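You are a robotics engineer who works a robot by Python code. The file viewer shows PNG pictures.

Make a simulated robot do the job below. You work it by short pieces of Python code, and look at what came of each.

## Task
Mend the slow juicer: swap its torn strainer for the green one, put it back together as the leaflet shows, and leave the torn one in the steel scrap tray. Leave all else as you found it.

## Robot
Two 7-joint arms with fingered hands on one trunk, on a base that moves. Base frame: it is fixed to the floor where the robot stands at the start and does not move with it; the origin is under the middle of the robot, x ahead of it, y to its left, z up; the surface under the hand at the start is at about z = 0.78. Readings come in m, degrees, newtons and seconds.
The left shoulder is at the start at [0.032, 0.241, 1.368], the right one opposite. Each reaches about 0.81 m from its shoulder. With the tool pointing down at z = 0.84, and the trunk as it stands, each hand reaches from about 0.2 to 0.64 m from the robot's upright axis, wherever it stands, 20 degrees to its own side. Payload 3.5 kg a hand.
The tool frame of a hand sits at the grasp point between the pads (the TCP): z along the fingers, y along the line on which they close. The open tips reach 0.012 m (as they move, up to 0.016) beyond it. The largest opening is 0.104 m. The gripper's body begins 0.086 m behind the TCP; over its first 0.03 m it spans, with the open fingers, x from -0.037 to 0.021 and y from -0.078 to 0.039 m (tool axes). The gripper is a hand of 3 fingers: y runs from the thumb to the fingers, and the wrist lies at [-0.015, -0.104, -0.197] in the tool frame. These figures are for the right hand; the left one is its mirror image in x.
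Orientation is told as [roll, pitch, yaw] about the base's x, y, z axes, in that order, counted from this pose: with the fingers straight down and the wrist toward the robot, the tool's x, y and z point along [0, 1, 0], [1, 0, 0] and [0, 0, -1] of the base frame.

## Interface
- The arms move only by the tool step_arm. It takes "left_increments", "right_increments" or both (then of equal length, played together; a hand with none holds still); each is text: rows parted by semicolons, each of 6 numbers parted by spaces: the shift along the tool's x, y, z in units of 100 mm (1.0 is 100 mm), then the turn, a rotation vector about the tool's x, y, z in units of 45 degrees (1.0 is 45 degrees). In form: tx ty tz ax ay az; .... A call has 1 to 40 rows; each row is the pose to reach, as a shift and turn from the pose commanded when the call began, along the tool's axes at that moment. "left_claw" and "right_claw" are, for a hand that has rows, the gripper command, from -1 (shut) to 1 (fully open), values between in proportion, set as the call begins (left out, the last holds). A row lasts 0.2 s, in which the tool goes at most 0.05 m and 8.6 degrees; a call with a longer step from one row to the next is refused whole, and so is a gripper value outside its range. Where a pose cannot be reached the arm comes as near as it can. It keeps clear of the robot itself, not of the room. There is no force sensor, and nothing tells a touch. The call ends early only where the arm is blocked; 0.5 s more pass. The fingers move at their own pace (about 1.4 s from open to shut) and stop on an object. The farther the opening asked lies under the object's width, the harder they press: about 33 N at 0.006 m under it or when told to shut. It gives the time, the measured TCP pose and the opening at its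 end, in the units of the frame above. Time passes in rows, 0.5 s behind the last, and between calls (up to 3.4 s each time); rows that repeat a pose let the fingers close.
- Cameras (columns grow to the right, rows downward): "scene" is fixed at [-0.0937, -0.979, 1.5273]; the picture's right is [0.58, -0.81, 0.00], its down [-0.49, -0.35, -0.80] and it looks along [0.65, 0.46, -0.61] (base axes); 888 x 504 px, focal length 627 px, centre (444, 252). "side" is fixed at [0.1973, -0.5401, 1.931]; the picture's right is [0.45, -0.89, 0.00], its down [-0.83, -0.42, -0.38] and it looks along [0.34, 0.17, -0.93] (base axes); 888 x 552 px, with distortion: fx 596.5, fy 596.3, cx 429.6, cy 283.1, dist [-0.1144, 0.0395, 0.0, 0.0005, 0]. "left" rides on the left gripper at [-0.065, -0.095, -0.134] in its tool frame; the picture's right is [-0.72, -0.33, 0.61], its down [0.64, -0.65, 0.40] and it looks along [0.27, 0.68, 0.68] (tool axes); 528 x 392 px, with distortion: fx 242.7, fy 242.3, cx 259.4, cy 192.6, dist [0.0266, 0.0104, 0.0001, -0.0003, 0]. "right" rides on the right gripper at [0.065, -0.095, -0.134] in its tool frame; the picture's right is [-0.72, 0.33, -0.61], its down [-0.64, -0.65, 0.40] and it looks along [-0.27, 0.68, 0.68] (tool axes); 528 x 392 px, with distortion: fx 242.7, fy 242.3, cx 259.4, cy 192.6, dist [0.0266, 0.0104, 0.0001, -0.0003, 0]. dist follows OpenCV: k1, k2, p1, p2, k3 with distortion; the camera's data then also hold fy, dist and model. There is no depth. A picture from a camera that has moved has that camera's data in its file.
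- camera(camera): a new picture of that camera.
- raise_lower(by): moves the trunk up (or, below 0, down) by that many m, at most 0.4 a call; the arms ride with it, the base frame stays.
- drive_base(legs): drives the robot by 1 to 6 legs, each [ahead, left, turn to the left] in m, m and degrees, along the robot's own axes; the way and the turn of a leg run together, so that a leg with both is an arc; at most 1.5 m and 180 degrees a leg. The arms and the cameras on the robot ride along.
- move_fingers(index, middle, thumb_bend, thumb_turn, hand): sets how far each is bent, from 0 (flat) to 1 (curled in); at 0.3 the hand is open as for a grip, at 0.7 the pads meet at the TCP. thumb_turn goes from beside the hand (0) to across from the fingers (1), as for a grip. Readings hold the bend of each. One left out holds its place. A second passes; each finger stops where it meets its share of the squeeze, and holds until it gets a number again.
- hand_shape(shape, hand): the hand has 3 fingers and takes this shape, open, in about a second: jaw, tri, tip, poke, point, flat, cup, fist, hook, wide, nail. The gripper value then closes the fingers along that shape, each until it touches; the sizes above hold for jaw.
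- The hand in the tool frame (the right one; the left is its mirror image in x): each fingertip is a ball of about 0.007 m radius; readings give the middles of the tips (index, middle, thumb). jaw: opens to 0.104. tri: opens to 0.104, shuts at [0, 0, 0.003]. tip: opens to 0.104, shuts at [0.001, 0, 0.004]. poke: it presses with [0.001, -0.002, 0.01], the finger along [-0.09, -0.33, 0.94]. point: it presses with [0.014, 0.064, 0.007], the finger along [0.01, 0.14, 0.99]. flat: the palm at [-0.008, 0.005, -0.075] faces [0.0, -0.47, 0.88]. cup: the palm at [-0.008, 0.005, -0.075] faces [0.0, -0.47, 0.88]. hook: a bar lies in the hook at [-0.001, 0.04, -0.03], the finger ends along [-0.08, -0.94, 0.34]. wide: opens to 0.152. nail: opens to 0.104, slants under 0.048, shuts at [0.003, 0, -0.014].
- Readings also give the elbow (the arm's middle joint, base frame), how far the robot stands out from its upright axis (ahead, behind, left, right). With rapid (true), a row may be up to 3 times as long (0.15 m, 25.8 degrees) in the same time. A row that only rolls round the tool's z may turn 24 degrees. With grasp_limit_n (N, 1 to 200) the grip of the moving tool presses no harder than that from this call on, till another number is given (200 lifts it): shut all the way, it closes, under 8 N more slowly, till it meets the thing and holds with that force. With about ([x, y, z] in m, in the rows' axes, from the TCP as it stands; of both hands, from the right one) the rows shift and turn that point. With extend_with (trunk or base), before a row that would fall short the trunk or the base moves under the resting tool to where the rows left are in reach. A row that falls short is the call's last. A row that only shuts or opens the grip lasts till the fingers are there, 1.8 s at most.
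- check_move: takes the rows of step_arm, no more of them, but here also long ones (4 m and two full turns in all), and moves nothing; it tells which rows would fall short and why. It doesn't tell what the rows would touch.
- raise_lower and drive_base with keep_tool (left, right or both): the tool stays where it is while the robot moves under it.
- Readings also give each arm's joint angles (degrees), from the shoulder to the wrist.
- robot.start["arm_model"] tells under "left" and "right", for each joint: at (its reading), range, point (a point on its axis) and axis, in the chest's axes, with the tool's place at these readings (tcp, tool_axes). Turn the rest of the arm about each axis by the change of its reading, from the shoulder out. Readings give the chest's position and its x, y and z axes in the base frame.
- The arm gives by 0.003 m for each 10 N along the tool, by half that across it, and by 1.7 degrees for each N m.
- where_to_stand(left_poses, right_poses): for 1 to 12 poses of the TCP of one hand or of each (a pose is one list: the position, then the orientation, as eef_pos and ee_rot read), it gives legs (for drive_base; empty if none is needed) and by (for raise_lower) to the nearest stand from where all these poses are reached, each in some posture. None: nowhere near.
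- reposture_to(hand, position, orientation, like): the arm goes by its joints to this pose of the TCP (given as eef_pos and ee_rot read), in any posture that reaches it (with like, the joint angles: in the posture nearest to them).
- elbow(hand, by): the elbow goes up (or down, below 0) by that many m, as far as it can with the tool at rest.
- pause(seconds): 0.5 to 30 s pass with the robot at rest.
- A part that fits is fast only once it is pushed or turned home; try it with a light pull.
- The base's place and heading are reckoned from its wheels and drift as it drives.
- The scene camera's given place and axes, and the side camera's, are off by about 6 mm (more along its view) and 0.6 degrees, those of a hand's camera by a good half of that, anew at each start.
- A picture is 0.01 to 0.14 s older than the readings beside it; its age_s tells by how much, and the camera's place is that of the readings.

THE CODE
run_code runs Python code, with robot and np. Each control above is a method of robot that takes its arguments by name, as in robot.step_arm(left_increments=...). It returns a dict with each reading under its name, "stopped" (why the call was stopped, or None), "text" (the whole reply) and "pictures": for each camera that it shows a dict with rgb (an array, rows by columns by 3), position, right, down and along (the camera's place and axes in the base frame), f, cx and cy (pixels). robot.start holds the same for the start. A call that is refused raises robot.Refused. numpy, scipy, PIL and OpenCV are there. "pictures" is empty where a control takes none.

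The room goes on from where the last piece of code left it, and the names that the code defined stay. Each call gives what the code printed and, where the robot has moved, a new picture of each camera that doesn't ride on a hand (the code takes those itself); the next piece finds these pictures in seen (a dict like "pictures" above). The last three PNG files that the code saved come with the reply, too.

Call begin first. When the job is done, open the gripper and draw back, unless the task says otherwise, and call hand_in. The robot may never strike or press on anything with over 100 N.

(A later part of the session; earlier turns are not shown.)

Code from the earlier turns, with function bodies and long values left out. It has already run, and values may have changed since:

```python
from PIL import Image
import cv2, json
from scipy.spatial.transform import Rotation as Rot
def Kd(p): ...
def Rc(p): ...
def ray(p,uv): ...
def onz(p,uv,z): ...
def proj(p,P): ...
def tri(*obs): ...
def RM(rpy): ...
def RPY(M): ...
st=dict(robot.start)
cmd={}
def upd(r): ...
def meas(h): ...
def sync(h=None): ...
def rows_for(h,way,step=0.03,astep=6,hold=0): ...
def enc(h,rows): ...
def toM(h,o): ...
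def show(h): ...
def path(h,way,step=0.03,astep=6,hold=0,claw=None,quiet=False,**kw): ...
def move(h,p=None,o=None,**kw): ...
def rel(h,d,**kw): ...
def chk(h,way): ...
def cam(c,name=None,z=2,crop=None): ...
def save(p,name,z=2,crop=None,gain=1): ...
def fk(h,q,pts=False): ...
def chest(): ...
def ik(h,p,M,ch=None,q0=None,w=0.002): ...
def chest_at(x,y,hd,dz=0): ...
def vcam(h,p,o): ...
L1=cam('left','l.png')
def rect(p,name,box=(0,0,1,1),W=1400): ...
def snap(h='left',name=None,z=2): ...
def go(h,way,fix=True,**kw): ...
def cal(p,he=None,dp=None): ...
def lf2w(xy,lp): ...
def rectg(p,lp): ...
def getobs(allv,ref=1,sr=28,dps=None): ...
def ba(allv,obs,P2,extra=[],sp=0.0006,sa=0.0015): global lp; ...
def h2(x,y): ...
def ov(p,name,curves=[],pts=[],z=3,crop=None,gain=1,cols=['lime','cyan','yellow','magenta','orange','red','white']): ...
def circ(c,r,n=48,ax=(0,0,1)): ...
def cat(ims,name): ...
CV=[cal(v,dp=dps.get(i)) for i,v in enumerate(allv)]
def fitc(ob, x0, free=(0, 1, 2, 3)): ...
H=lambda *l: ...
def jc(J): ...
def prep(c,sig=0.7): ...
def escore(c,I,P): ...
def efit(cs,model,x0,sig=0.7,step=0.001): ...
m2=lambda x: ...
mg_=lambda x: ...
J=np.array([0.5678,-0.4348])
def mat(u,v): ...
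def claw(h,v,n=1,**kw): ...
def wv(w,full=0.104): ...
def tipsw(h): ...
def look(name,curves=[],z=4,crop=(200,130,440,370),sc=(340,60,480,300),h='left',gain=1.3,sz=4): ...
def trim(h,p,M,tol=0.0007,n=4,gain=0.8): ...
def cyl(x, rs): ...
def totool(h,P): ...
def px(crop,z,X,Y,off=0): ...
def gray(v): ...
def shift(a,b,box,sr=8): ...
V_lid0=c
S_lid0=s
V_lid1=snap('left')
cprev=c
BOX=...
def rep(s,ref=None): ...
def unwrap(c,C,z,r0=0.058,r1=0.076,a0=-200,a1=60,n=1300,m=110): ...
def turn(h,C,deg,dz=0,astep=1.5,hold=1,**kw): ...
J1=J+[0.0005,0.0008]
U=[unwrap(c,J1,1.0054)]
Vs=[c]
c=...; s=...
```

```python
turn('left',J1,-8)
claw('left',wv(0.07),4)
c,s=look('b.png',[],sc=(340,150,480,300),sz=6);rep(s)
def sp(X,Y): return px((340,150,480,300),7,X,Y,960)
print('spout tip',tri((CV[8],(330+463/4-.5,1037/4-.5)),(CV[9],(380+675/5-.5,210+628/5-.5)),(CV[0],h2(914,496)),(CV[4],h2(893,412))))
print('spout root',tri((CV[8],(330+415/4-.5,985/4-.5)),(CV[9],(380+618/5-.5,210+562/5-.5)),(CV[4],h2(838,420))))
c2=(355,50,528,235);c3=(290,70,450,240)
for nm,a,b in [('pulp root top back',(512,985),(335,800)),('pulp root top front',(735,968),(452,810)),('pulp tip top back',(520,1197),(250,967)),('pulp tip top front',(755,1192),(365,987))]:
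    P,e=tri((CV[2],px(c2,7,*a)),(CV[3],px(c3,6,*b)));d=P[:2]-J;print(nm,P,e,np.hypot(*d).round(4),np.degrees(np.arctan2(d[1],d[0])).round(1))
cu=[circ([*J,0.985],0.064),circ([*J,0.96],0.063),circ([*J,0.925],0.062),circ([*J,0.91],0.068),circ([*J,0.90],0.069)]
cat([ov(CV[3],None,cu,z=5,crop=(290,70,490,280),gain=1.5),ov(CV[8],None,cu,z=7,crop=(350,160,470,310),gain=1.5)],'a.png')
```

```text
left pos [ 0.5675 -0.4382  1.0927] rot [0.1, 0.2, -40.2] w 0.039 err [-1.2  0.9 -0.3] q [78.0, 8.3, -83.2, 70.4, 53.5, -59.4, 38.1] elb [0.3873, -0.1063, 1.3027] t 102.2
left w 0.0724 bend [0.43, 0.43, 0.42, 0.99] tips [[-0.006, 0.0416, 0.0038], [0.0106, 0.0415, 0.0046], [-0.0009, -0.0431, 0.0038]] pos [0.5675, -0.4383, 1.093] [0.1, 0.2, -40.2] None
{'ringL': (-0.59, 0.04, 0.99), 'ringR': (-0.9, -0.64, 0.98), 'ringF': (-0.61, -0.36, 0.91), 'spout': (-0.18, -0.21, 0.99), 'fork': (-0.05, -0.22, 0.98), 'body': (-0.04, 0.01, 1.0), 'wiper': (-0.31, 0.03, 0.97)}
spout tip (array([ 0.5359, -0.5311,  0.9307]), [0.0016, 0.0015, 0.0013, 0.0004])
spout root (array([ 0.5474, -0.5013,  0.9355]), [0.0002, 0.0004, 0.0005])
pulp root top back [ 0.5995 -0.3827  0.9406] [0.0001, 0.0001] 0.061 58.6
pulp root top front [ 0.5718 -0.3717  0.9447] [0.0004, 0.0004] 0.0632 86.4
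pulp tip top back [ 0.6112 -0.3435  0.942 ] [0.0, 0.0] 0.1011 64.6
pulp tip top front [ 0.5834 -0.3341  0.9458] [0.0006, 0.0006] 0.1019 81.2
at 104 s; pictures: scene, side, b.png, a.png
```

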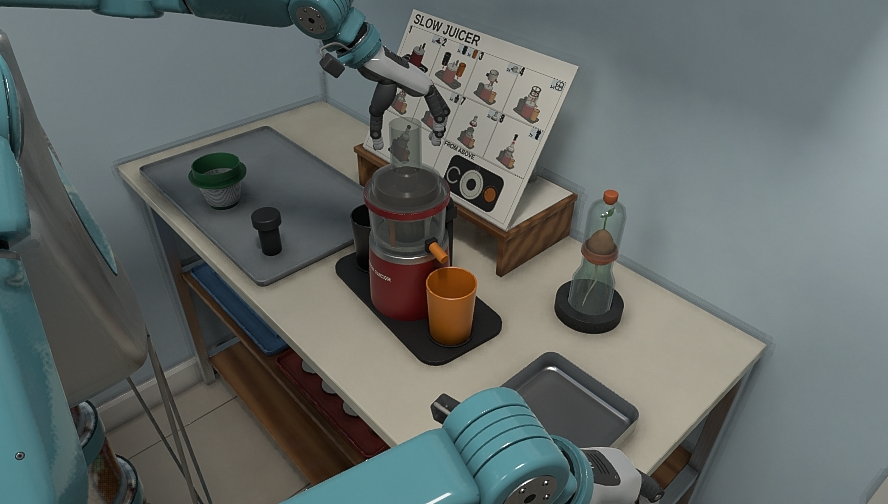

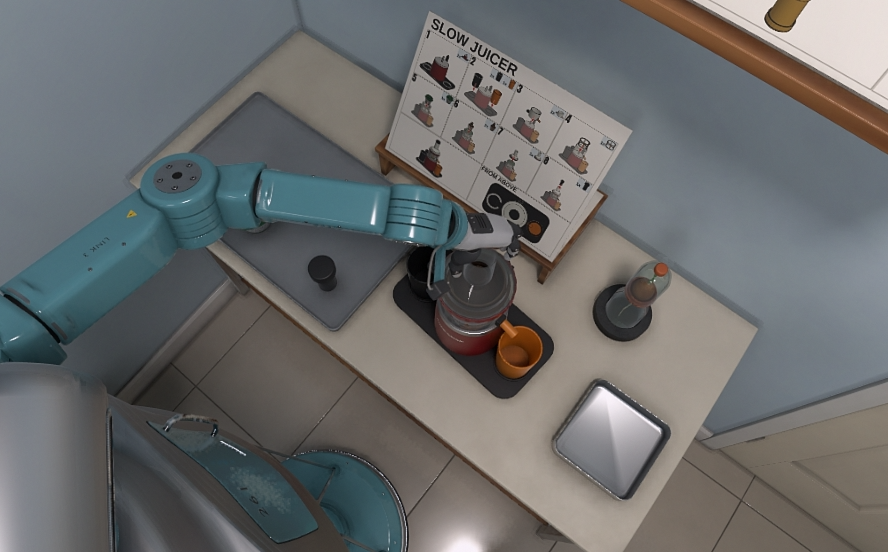

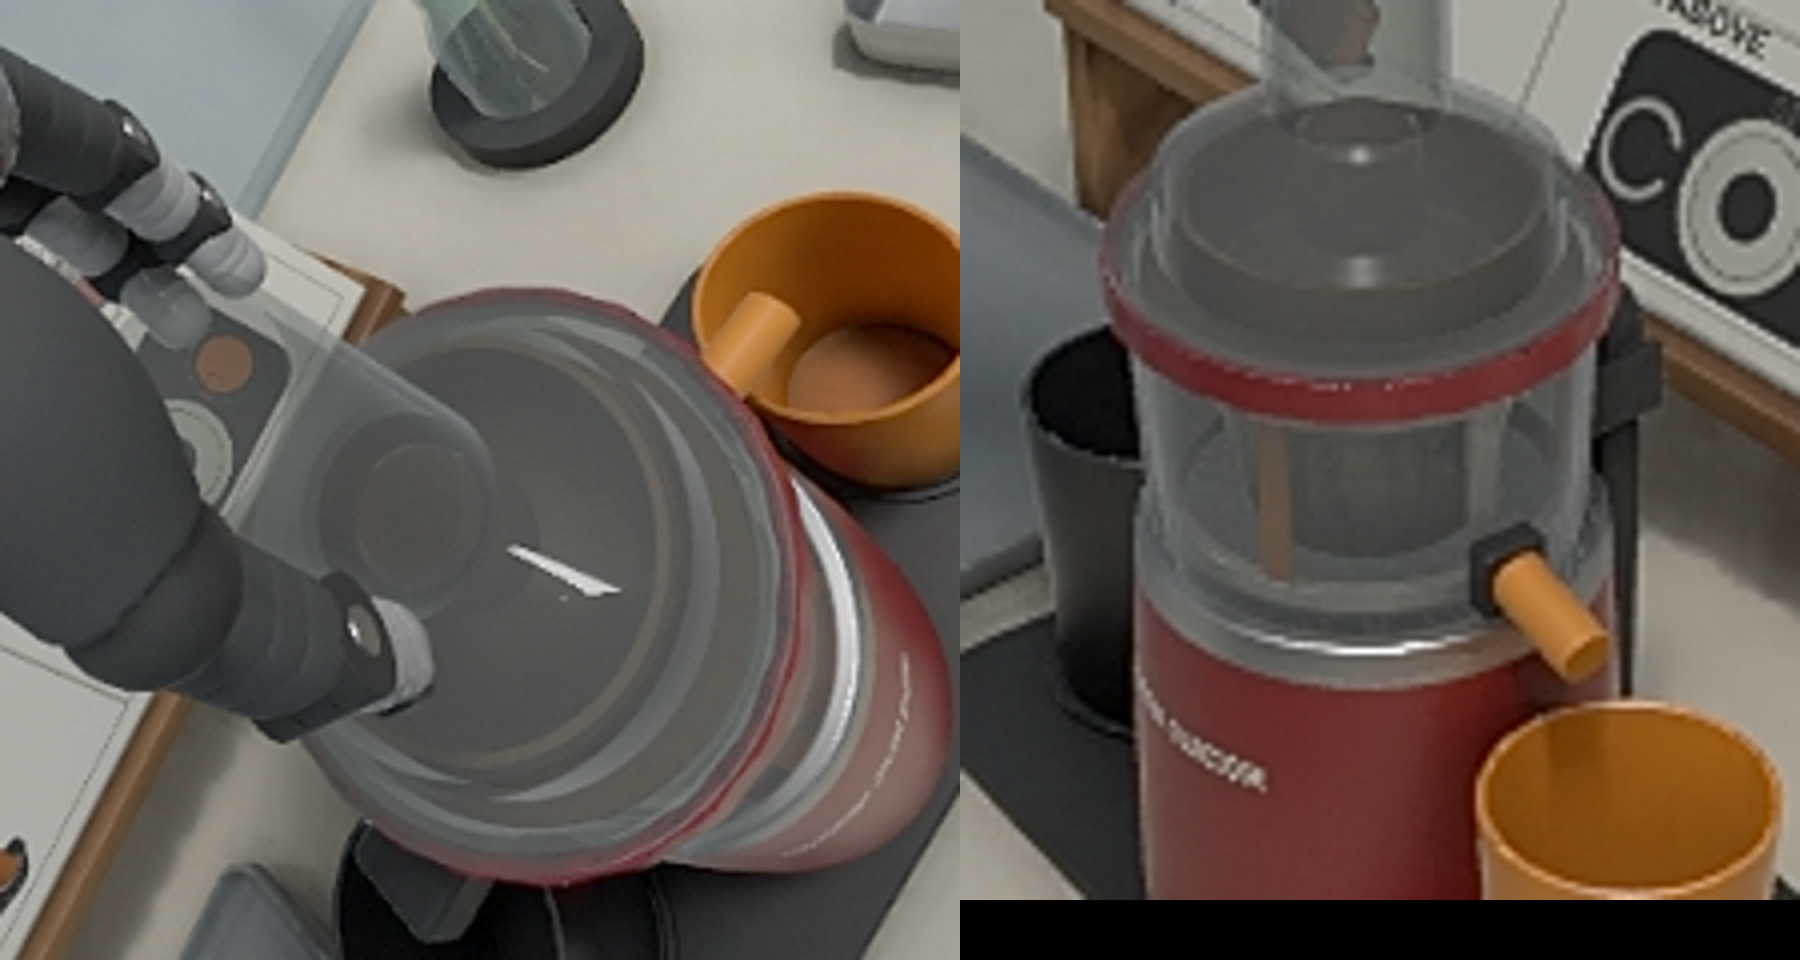

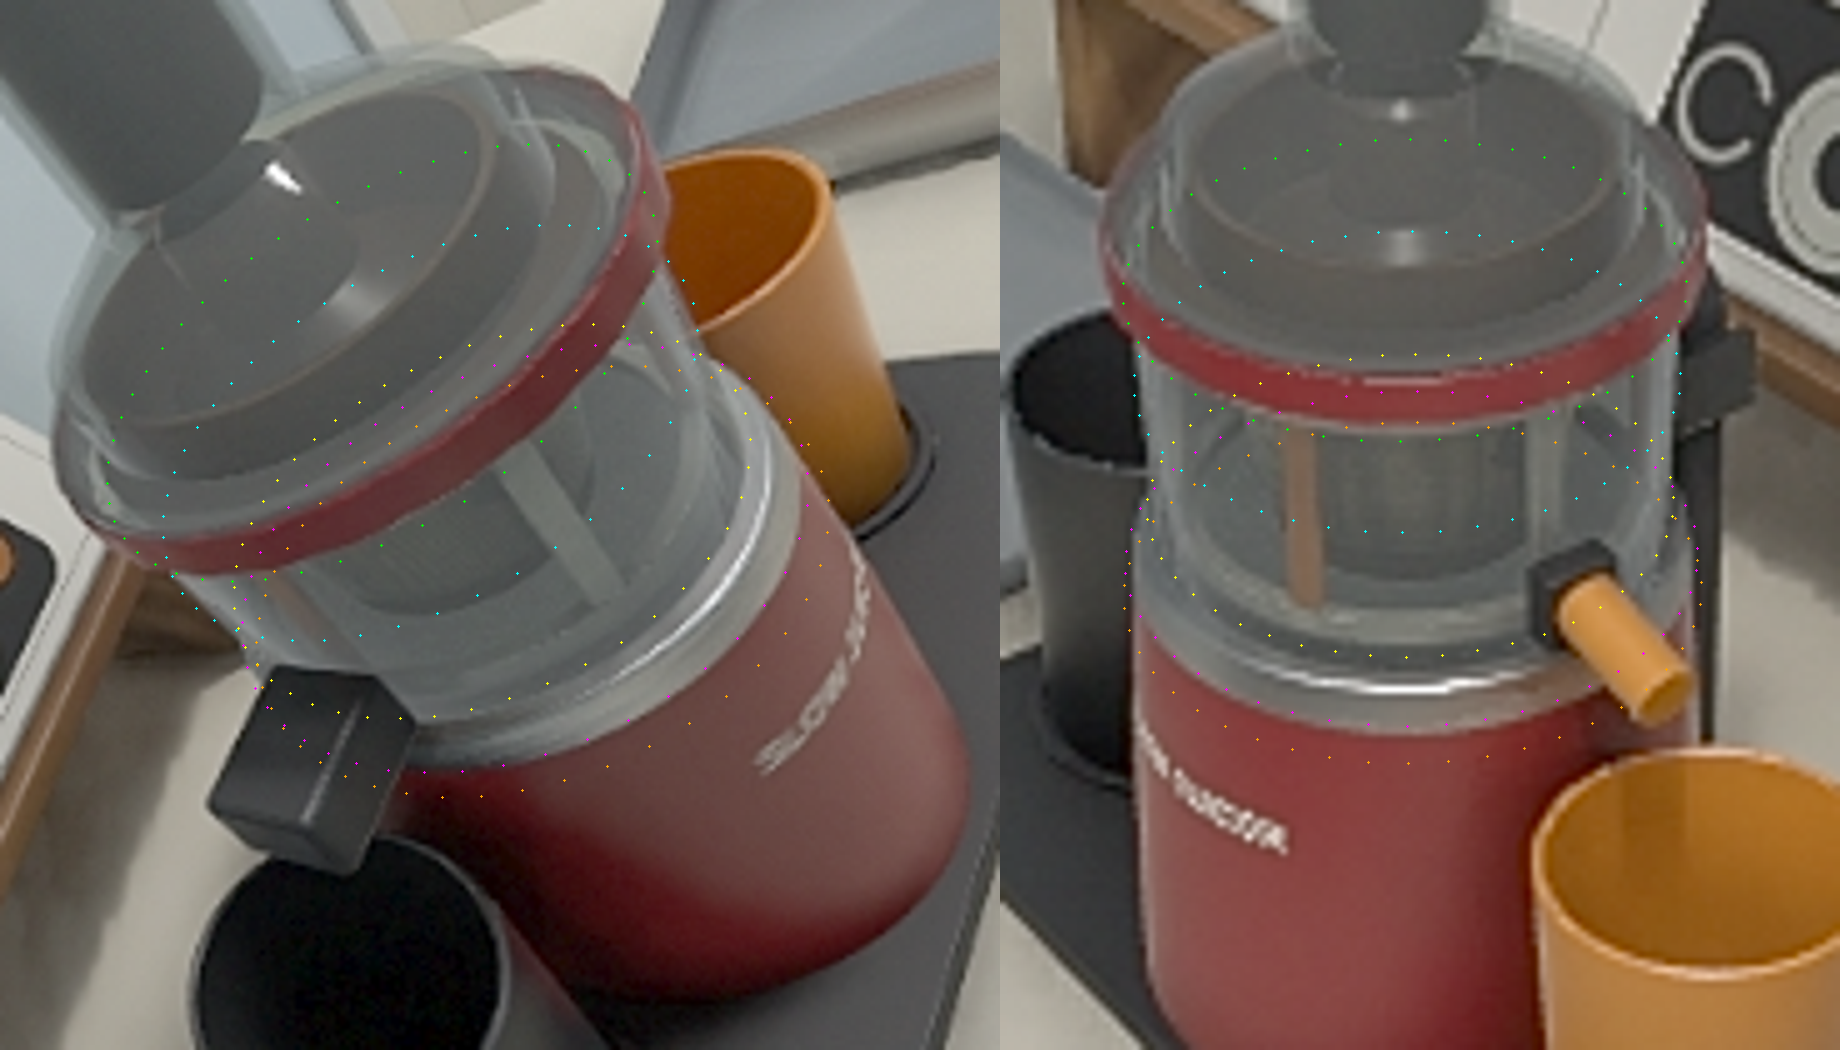

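```python
def side_M(az,tilt=0):
    a,t=np.radians(az),np.radians(tilt)
    z=np.array([np.cos(a)*np.cos(t),np.sin(a)*np.cos(t),-np.sin(t)]);x=np.array([np.cos(a)*np.sin(t),np.sin(a)*np.sin(t),np.cos(t)])
    return np.array([x,np.cross(z,x),z]).T
r=upd(robot.hand_shape(shape='wide',hand='right'));print(st['right_width'],st['right_fingertips'],st['right_bend'])
for az in(20,30,40):
    M=side_M(az,6);print(az,RPY(M))
    for back in(0,0.14):
        p=np.r_[J,0.971]-M[:,2]*back
        q,e,mg=ik('right',p,M,None,[10,20,-20,70,60,-10,0]);c_,C_=chest();print('  ',p,np.round(q),round(e,4),round(mg),c_+C_@fk('right',q,True)[2][3])
MB=side_M(30,6);PB=np.r_[J,0.971]
sync('right')
chk('right',[((0.30,-0.75,1.0),RM([0,0,0])),((0.36,-0.58,1.02),MB),(PB-MB[:,2]*0.14,MB),(PB,MB)])
```

```text
0.1501 [[0.0057, 0.0825, -0.013], [-0.0112, 0.0819, -0.012], [-0.0003, -0.0832, -0.0135]] [0.14, 0.16, 0.0, 1.0]
20 [ 84.   0. -70.]
   [ 0.5678 -0.4348  0.971 ] [ 24.   1. -56.  57. 101.  53.  17.] 0.0 24 [ 0.1339 -0.5425  1.0955]
   [ 0.437  -0.4824  0.9856] [ -2.  16. -44.  93.  96.  51.   7.] 0.0 39 [-0.0103 -0.5964  1.072 ]
30 [ 84.   0. -60.]
   [ 0.5678 -0.4348  0.971 ] [ 23.   7. -54.  62.  97.  41.  20.] 0.0 30 [ 0.1237 -0.5702  1.093 ]
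   [ 0.4472 -0.5044  0.9856] [ -3.  22. -38.  94.  94.  35.  12.] 0.0 45 [-0.0153 -0.6277  1.0806]
40 [ 84.   0. -50.]
   [ 0.5678 -0.4348  0.971 ] [ 24.  11. -52.  63.  88.  30.  30.] 0.0 34 [ 0.1222 -0.5936  1.0964]
   [ 0.4611 -0.5243  0.9856] [ -1.  24. -31.  91.  79.  18.  29.] 0.0 47 [-0.0099 -0.6457  1.0867]
every row is in reach
right fingertips at the last pose, as now bent (base frame): [[0.595, -0.514, 0.978], [0.595, -0.514, 0.961], [0.512, -0.371, 0.972]]
at 105 s; pictures: scene, side
```

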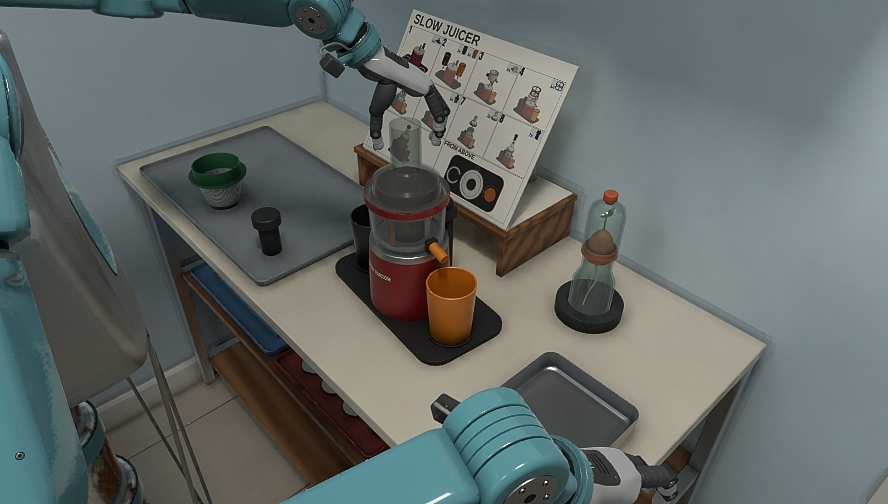

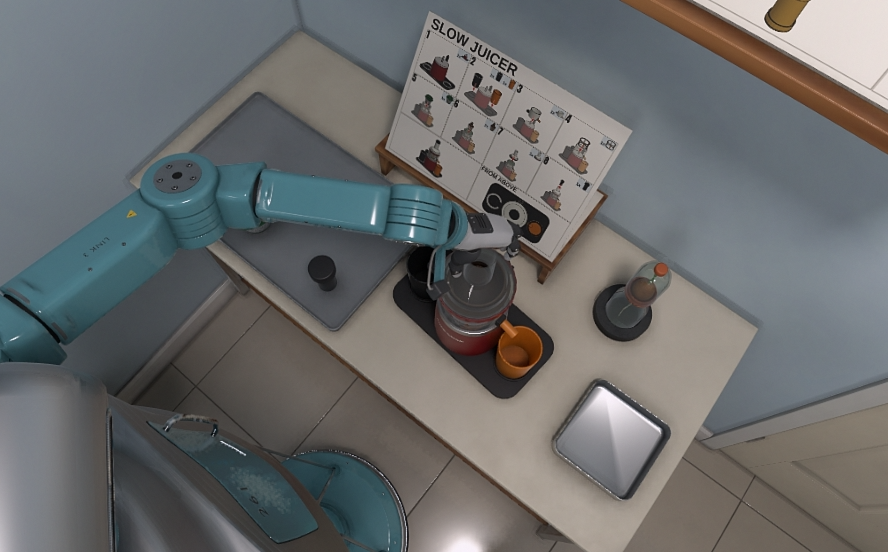

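```python
go('right',[((0.30,-0.75,1.0),RM([0,0,0])),((0.38,-0.58,1.02),MB),(PB-MB[:,2]*0.13,MB)])
vr=snap('right');vl=cal(snap('left'));sd=cam('side');sd['hand']='side';sd=cal(sd)
pR,MR=meas('right')
cu=[circ(pR,0.0625,ax=MR[:,0]),circ(pR+MR[:,0]*0.022,0.0685,ax=MR[:,0])]
ov(sd,'a.png',cu,tipsw('right'),z=5,crop=(340,260,560,460),gain=1.3)
ov(vr,'b.png',[circ([*J,1.0054],0.0685),circ([*J,0.9932],0.0685),circ([*J,0.91],0.0675)],tipsw('right'),z=2.2,gain=1.2)
ov(vl,'c.png',cu,tipsw('right'),z=2.2,gain=1.2)
```

```text
right pos [ 0.4563 -0.4994  0.9836] rot [83.9, -0.1, -59.9] w 0.1517 err [ 0.5  0.  -1. ] q [-6.8, 12.0, -26.8, 92.6, 84.8, 23.9, 11.4] elb [-0.0246, -0.5818, 1.0687] t 111.9
at 112 s; pictures: scene, side, a.png, b.png, c.png
```

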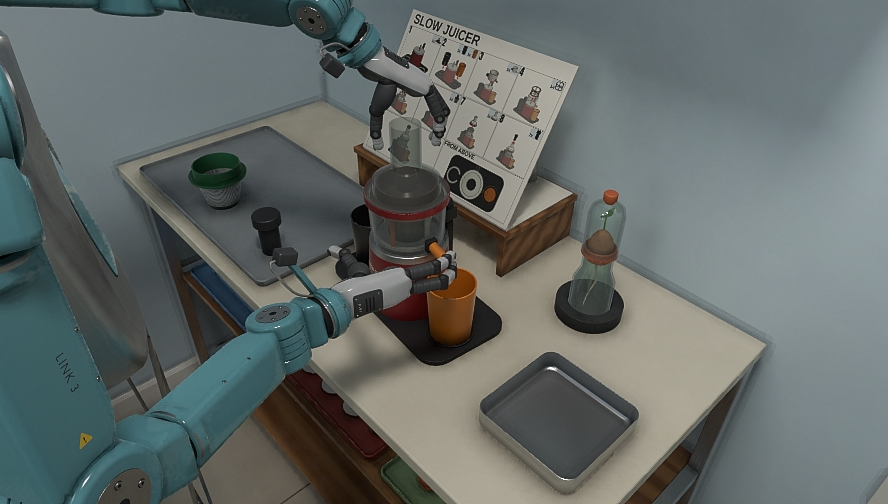

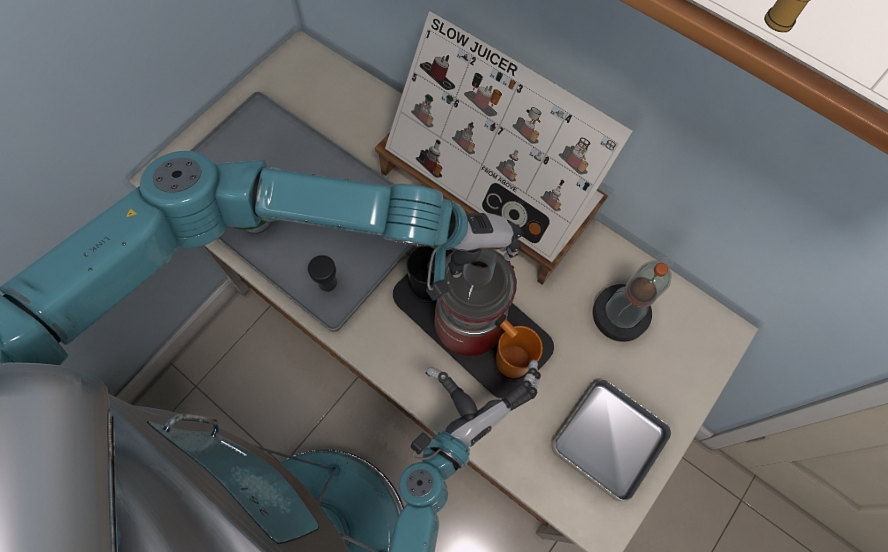

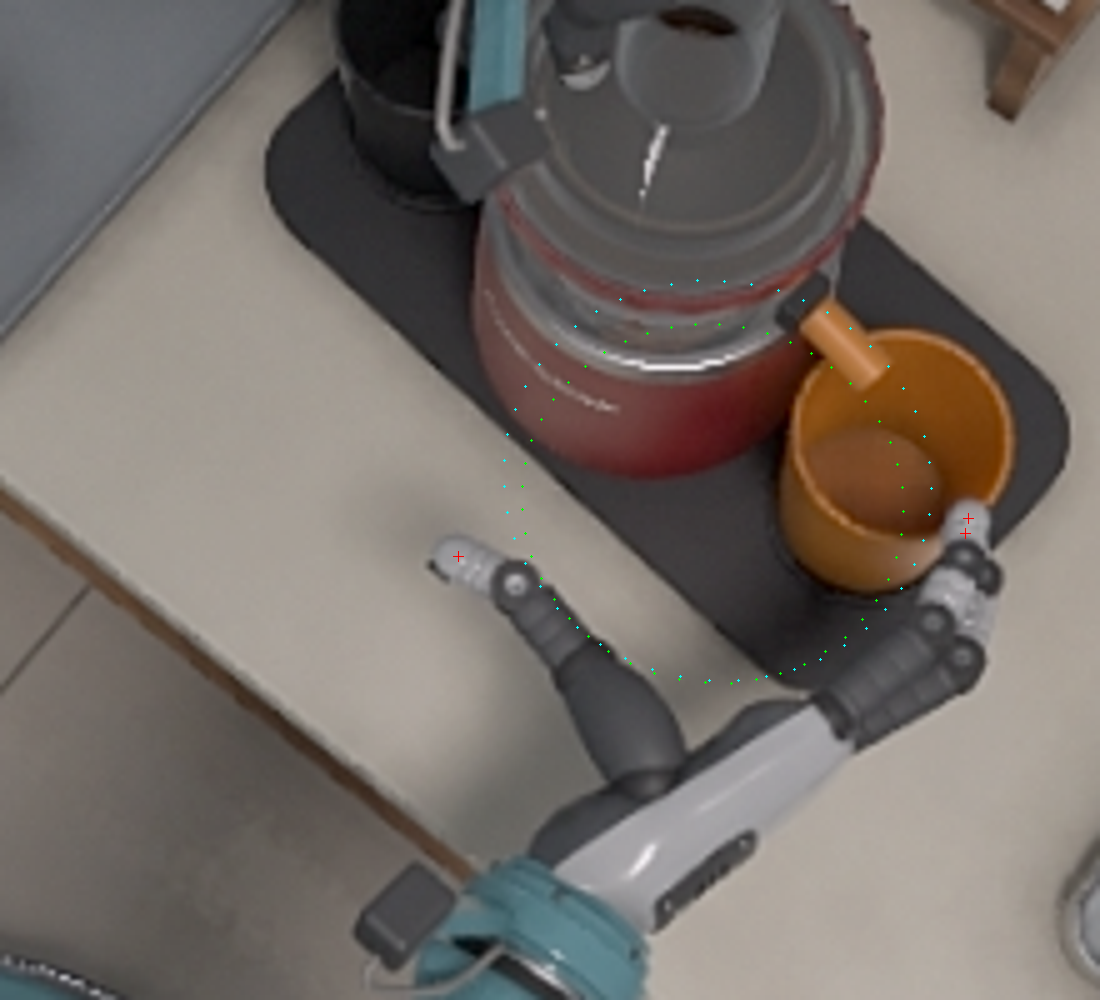

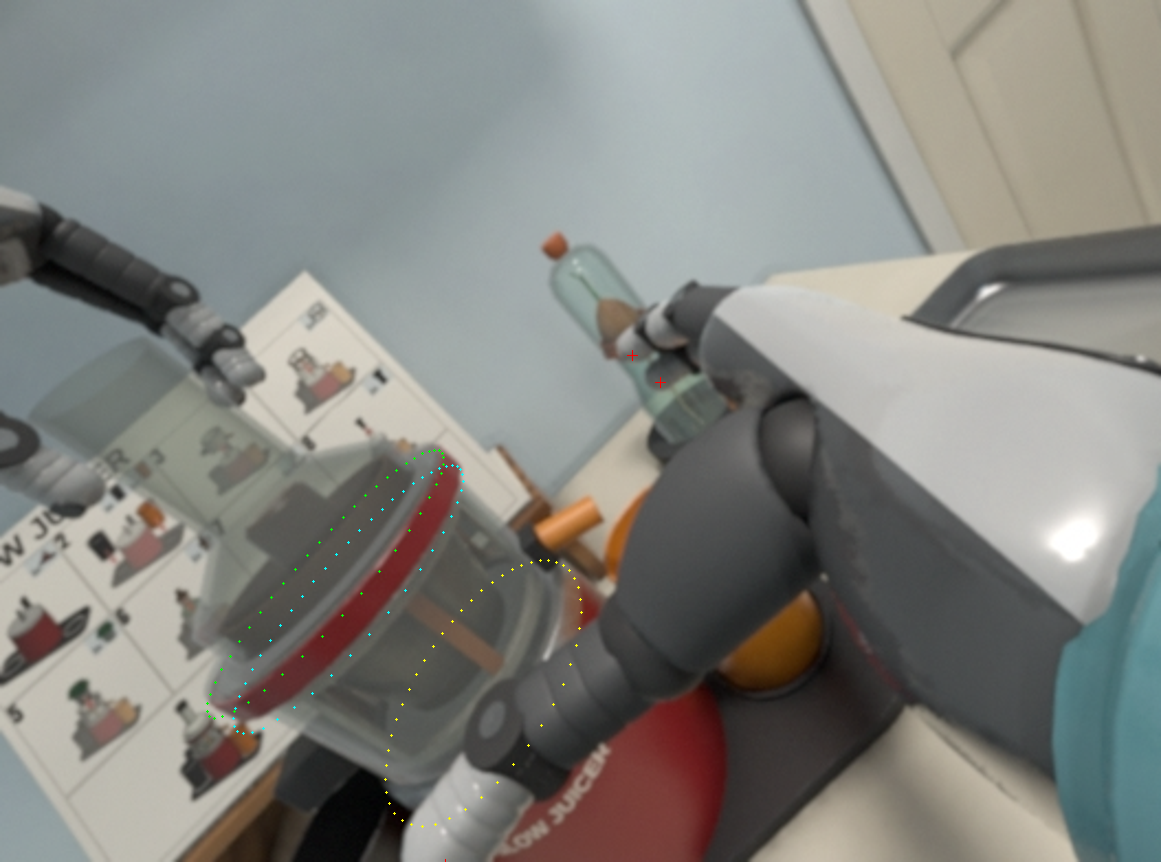

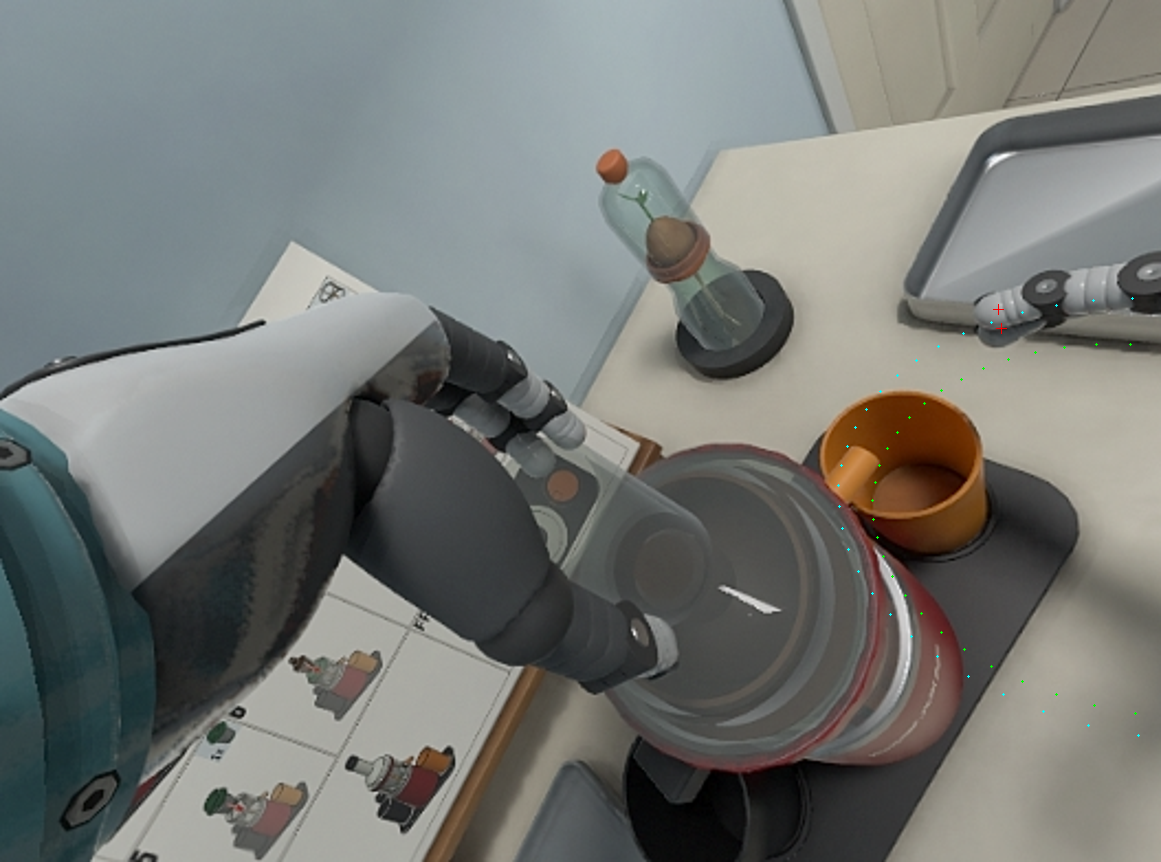

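```python
s_ref=cam('scene');s_ref['hand']='scene';s_ref=cal(s_ref)
def fixed(n): p=cam(n);p['hand']=n;return cal(p)
PB=np.r_[J,0.9685]-MB@np.array([0,0.002,0.012])
print(PB)
go('right',(PB-MB[:,2]*0.04,MB),step=0.012)
sd=fixed('side');sc=fixed('scene');vl=cal(snap('left'))
cat([ov(sd,None,[],tipsw('right'),z=6,crop=(410,260,550,420),gain=1.3),ov(sc,None,[],tipsw('right'),z=6,crop=(340,160,490,320),gain=1.3)],'a.png')
ov(vl,'c.png',[],tipsw('right'),z=3.5,crop=(250,110,528,392),gain=1.3)
```

```text
[ 0.5565 -0.439   0.9698]
right pos [ 0.5224 -0.4578  0.9739] rot [83.9, 0.1, -60.0] w 0.1517 err [ 0.4  1.1 -0. ] q [6.5, 5.0, -32.7, 76.3, 83.4, 27.9, 13.9] elb [0.0475, -0.5552, 1.0709] t 114.3
at 114 s; pictures: scene, side, a.png, c.png
```

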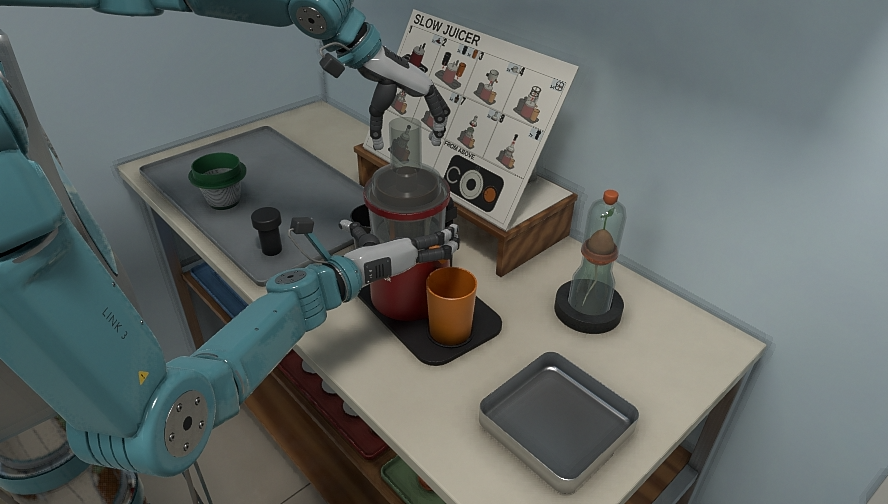

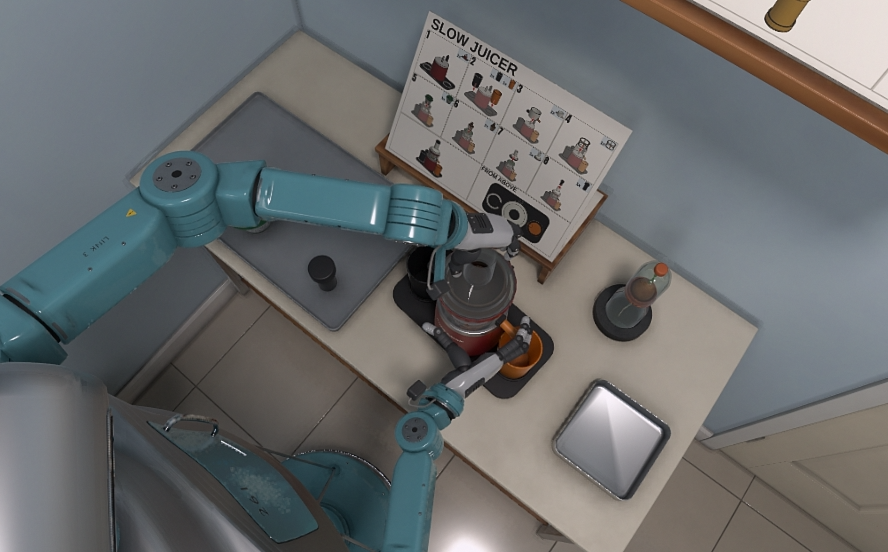

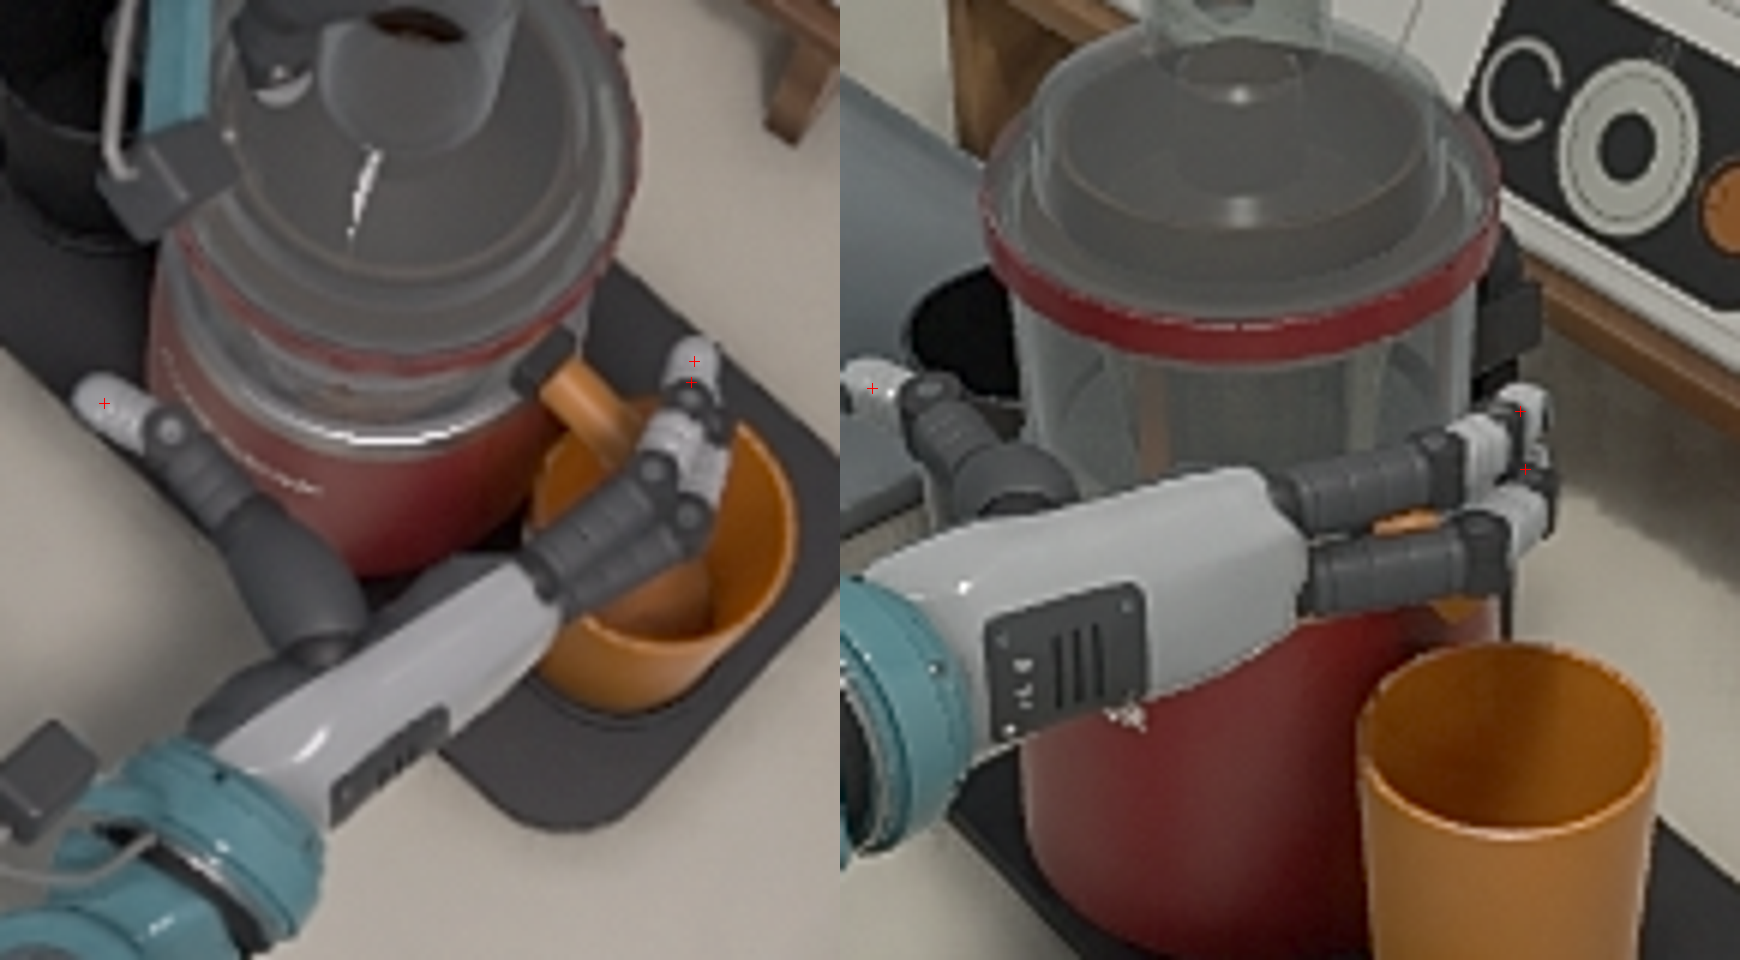

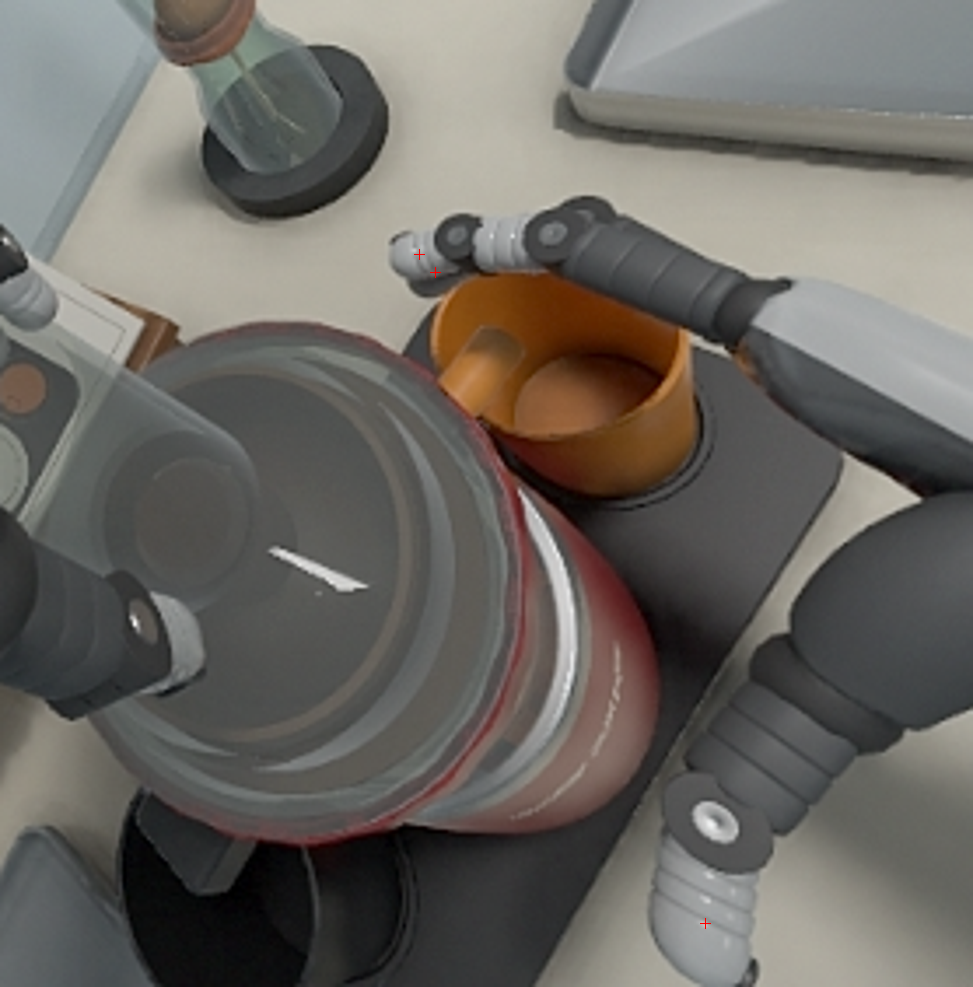

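```python
go('right',(PB,MB),step=0.006,fix=False)
def look3(gain=1.3):
    sd=fixed('side');sc=fixed('scene');vl=cal(snap('left'))
    cat([ov(sd,None,[],tipsw('right'),z=5,crop=(410,230,550,390),gain=gain),ov(sc,None,[],tipsw('right'),z=5,crop=(340,130,490,290),gain=gain)],'a.png')
    ov(vl,'c.png',[],tipsw('right'),z=3.2,crop=(200,110,528,392),gain=gain)
    return sd,sc,vl
sd,sc,vl=look3();rep(sc,s_ref)
```

```text
right pos [ 0.5559 -0.4393  0.9725] rot [83.9, 0.1, -60.0] w 0.1517 err [-0.6 -0.3  2.7] q [13.5, 0.8, -34.8, 65.8, 80.3, 29.6, 18.5] elb [0.0879, -0.5411, 1.0802] t 116.1
{'ringL': (0.02, -0.18, 0.97), 'ringR': (0.02, -0.1, 0.99), 'ringF': (1.0, -0.05, 0.8), 'spout': (1.0, -12.0, 0.5178704857826233), 'fork': (10.97, 6.26, 0.76), 'body': (12.0, 3.0, 0.1055251955986023), 'wiper': (-12.0, -11.0, 0.6456432938575745)}
at 116 s; pictures: scene, side, a.png, c.png
```

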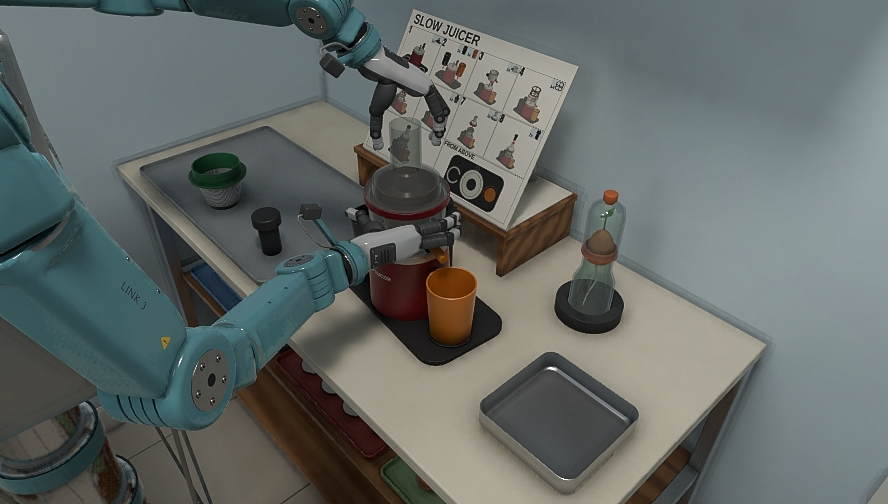

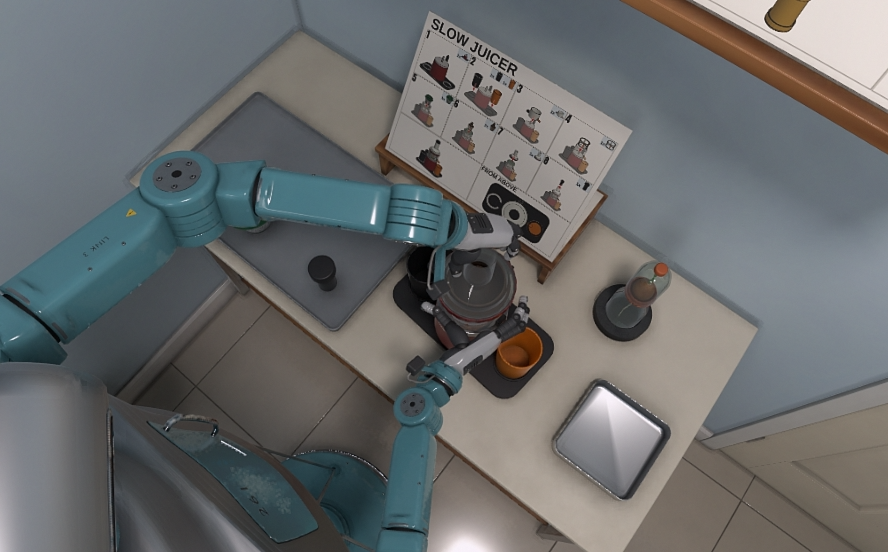

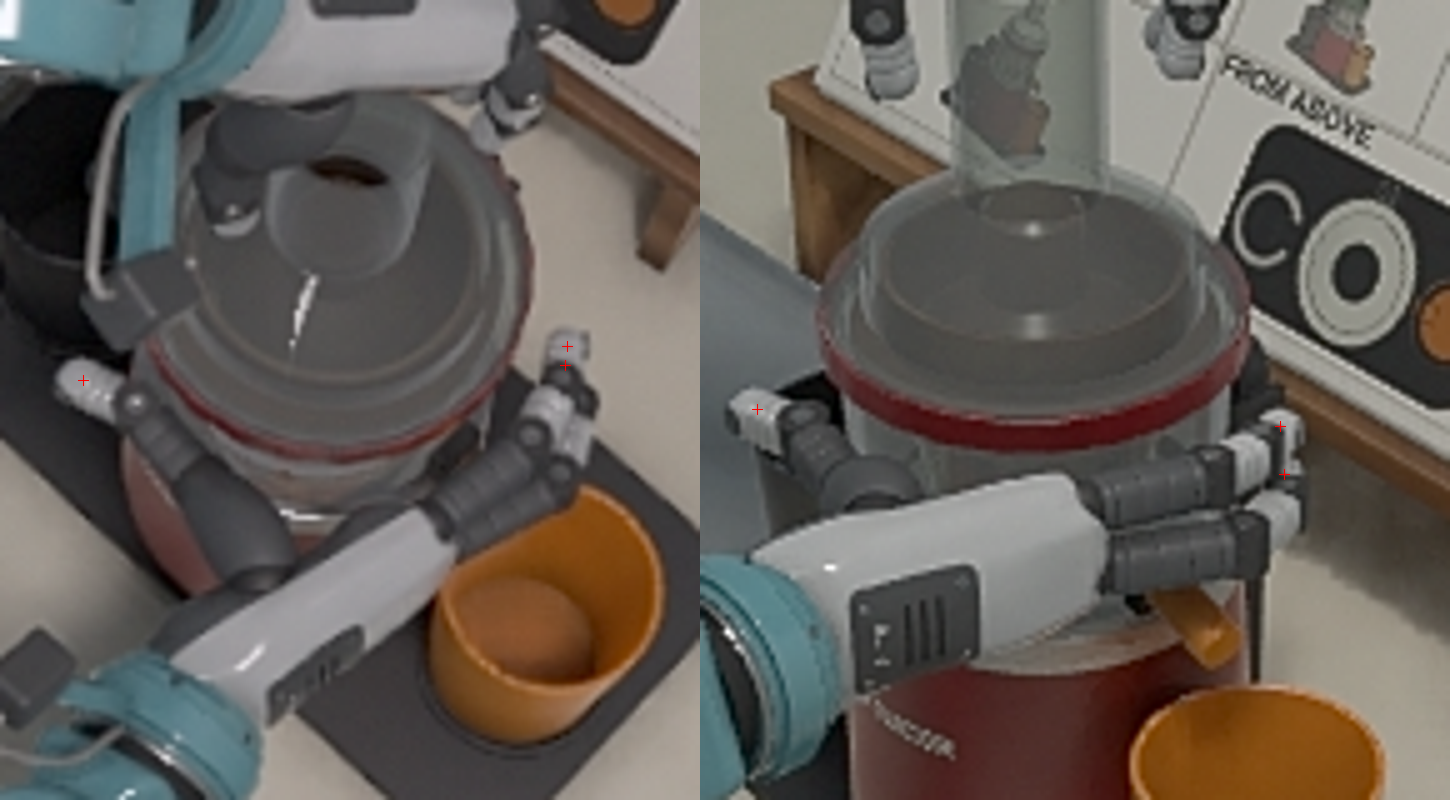

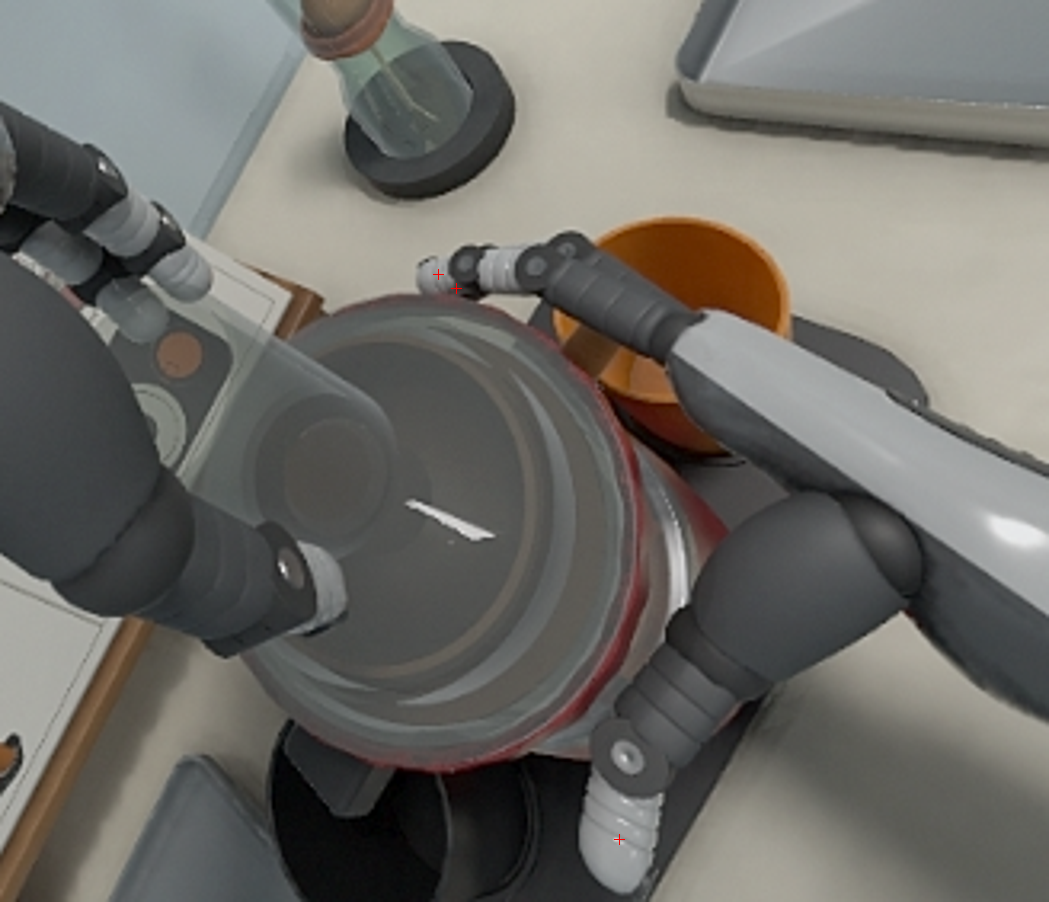

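```python
PB=np.r_[J,0.9685]-MB@np.array([0,0.003,0.009])
go('right',(PB,MB),step=0.003,fix=False)
vl0=snap('left')
claw('right',-1,8,grasp_limit_n=10)
sd,sc,vl=look3();print(shift(vl0,vl,(310,195,345,215)),shift(vl0,vl,(310,335,350,355)),shift(vl0,vl,(305,125,365,178)))
T=tipsw('right');print(T,np.hypot(*(T[:,:2]-J).T),np.degrees(np.arctan2(*(T[:,:2]-J).T[::-1])))
```

```text
right pos [ 0.5597 -0.4359  0.968 ] rot [83.9, 0.0, -59.8] w 0.1517 err [ 1.2  0.8 -1.4] q [14.5, 0.5, -35.6, 63.7, 79.3, 30.4, 20.3] elb [0.0925, -0.5383, 1.0804] t 116.9
right w 0.1214 bend [0.25, 0.25, 0.07, 0.98] tips [[0.0058, 0.0693, -0.0045], [-0.011, 0.0686, -0.0013], [0.0004, -0.0623, -0.0008]] pos [0.5592, -0.4363, 0.9679] [83.9, -0.1, -60.0] None
[-8.      2.      0.7786] [-0.19  0.09  1.  ] [-0.04  0.08  1.  ]
[[ 0.5905 -0.4982  0.9743]
 [ 0.5914 -0.497   0.9572]
 [ 0.5274 -0.3827  0.9683]] [0.0674 0.0665 0.0659] [-70.3079 -69.2269 127.8048]
at 120 s; pictures: scene, side, a.png, c.png
```

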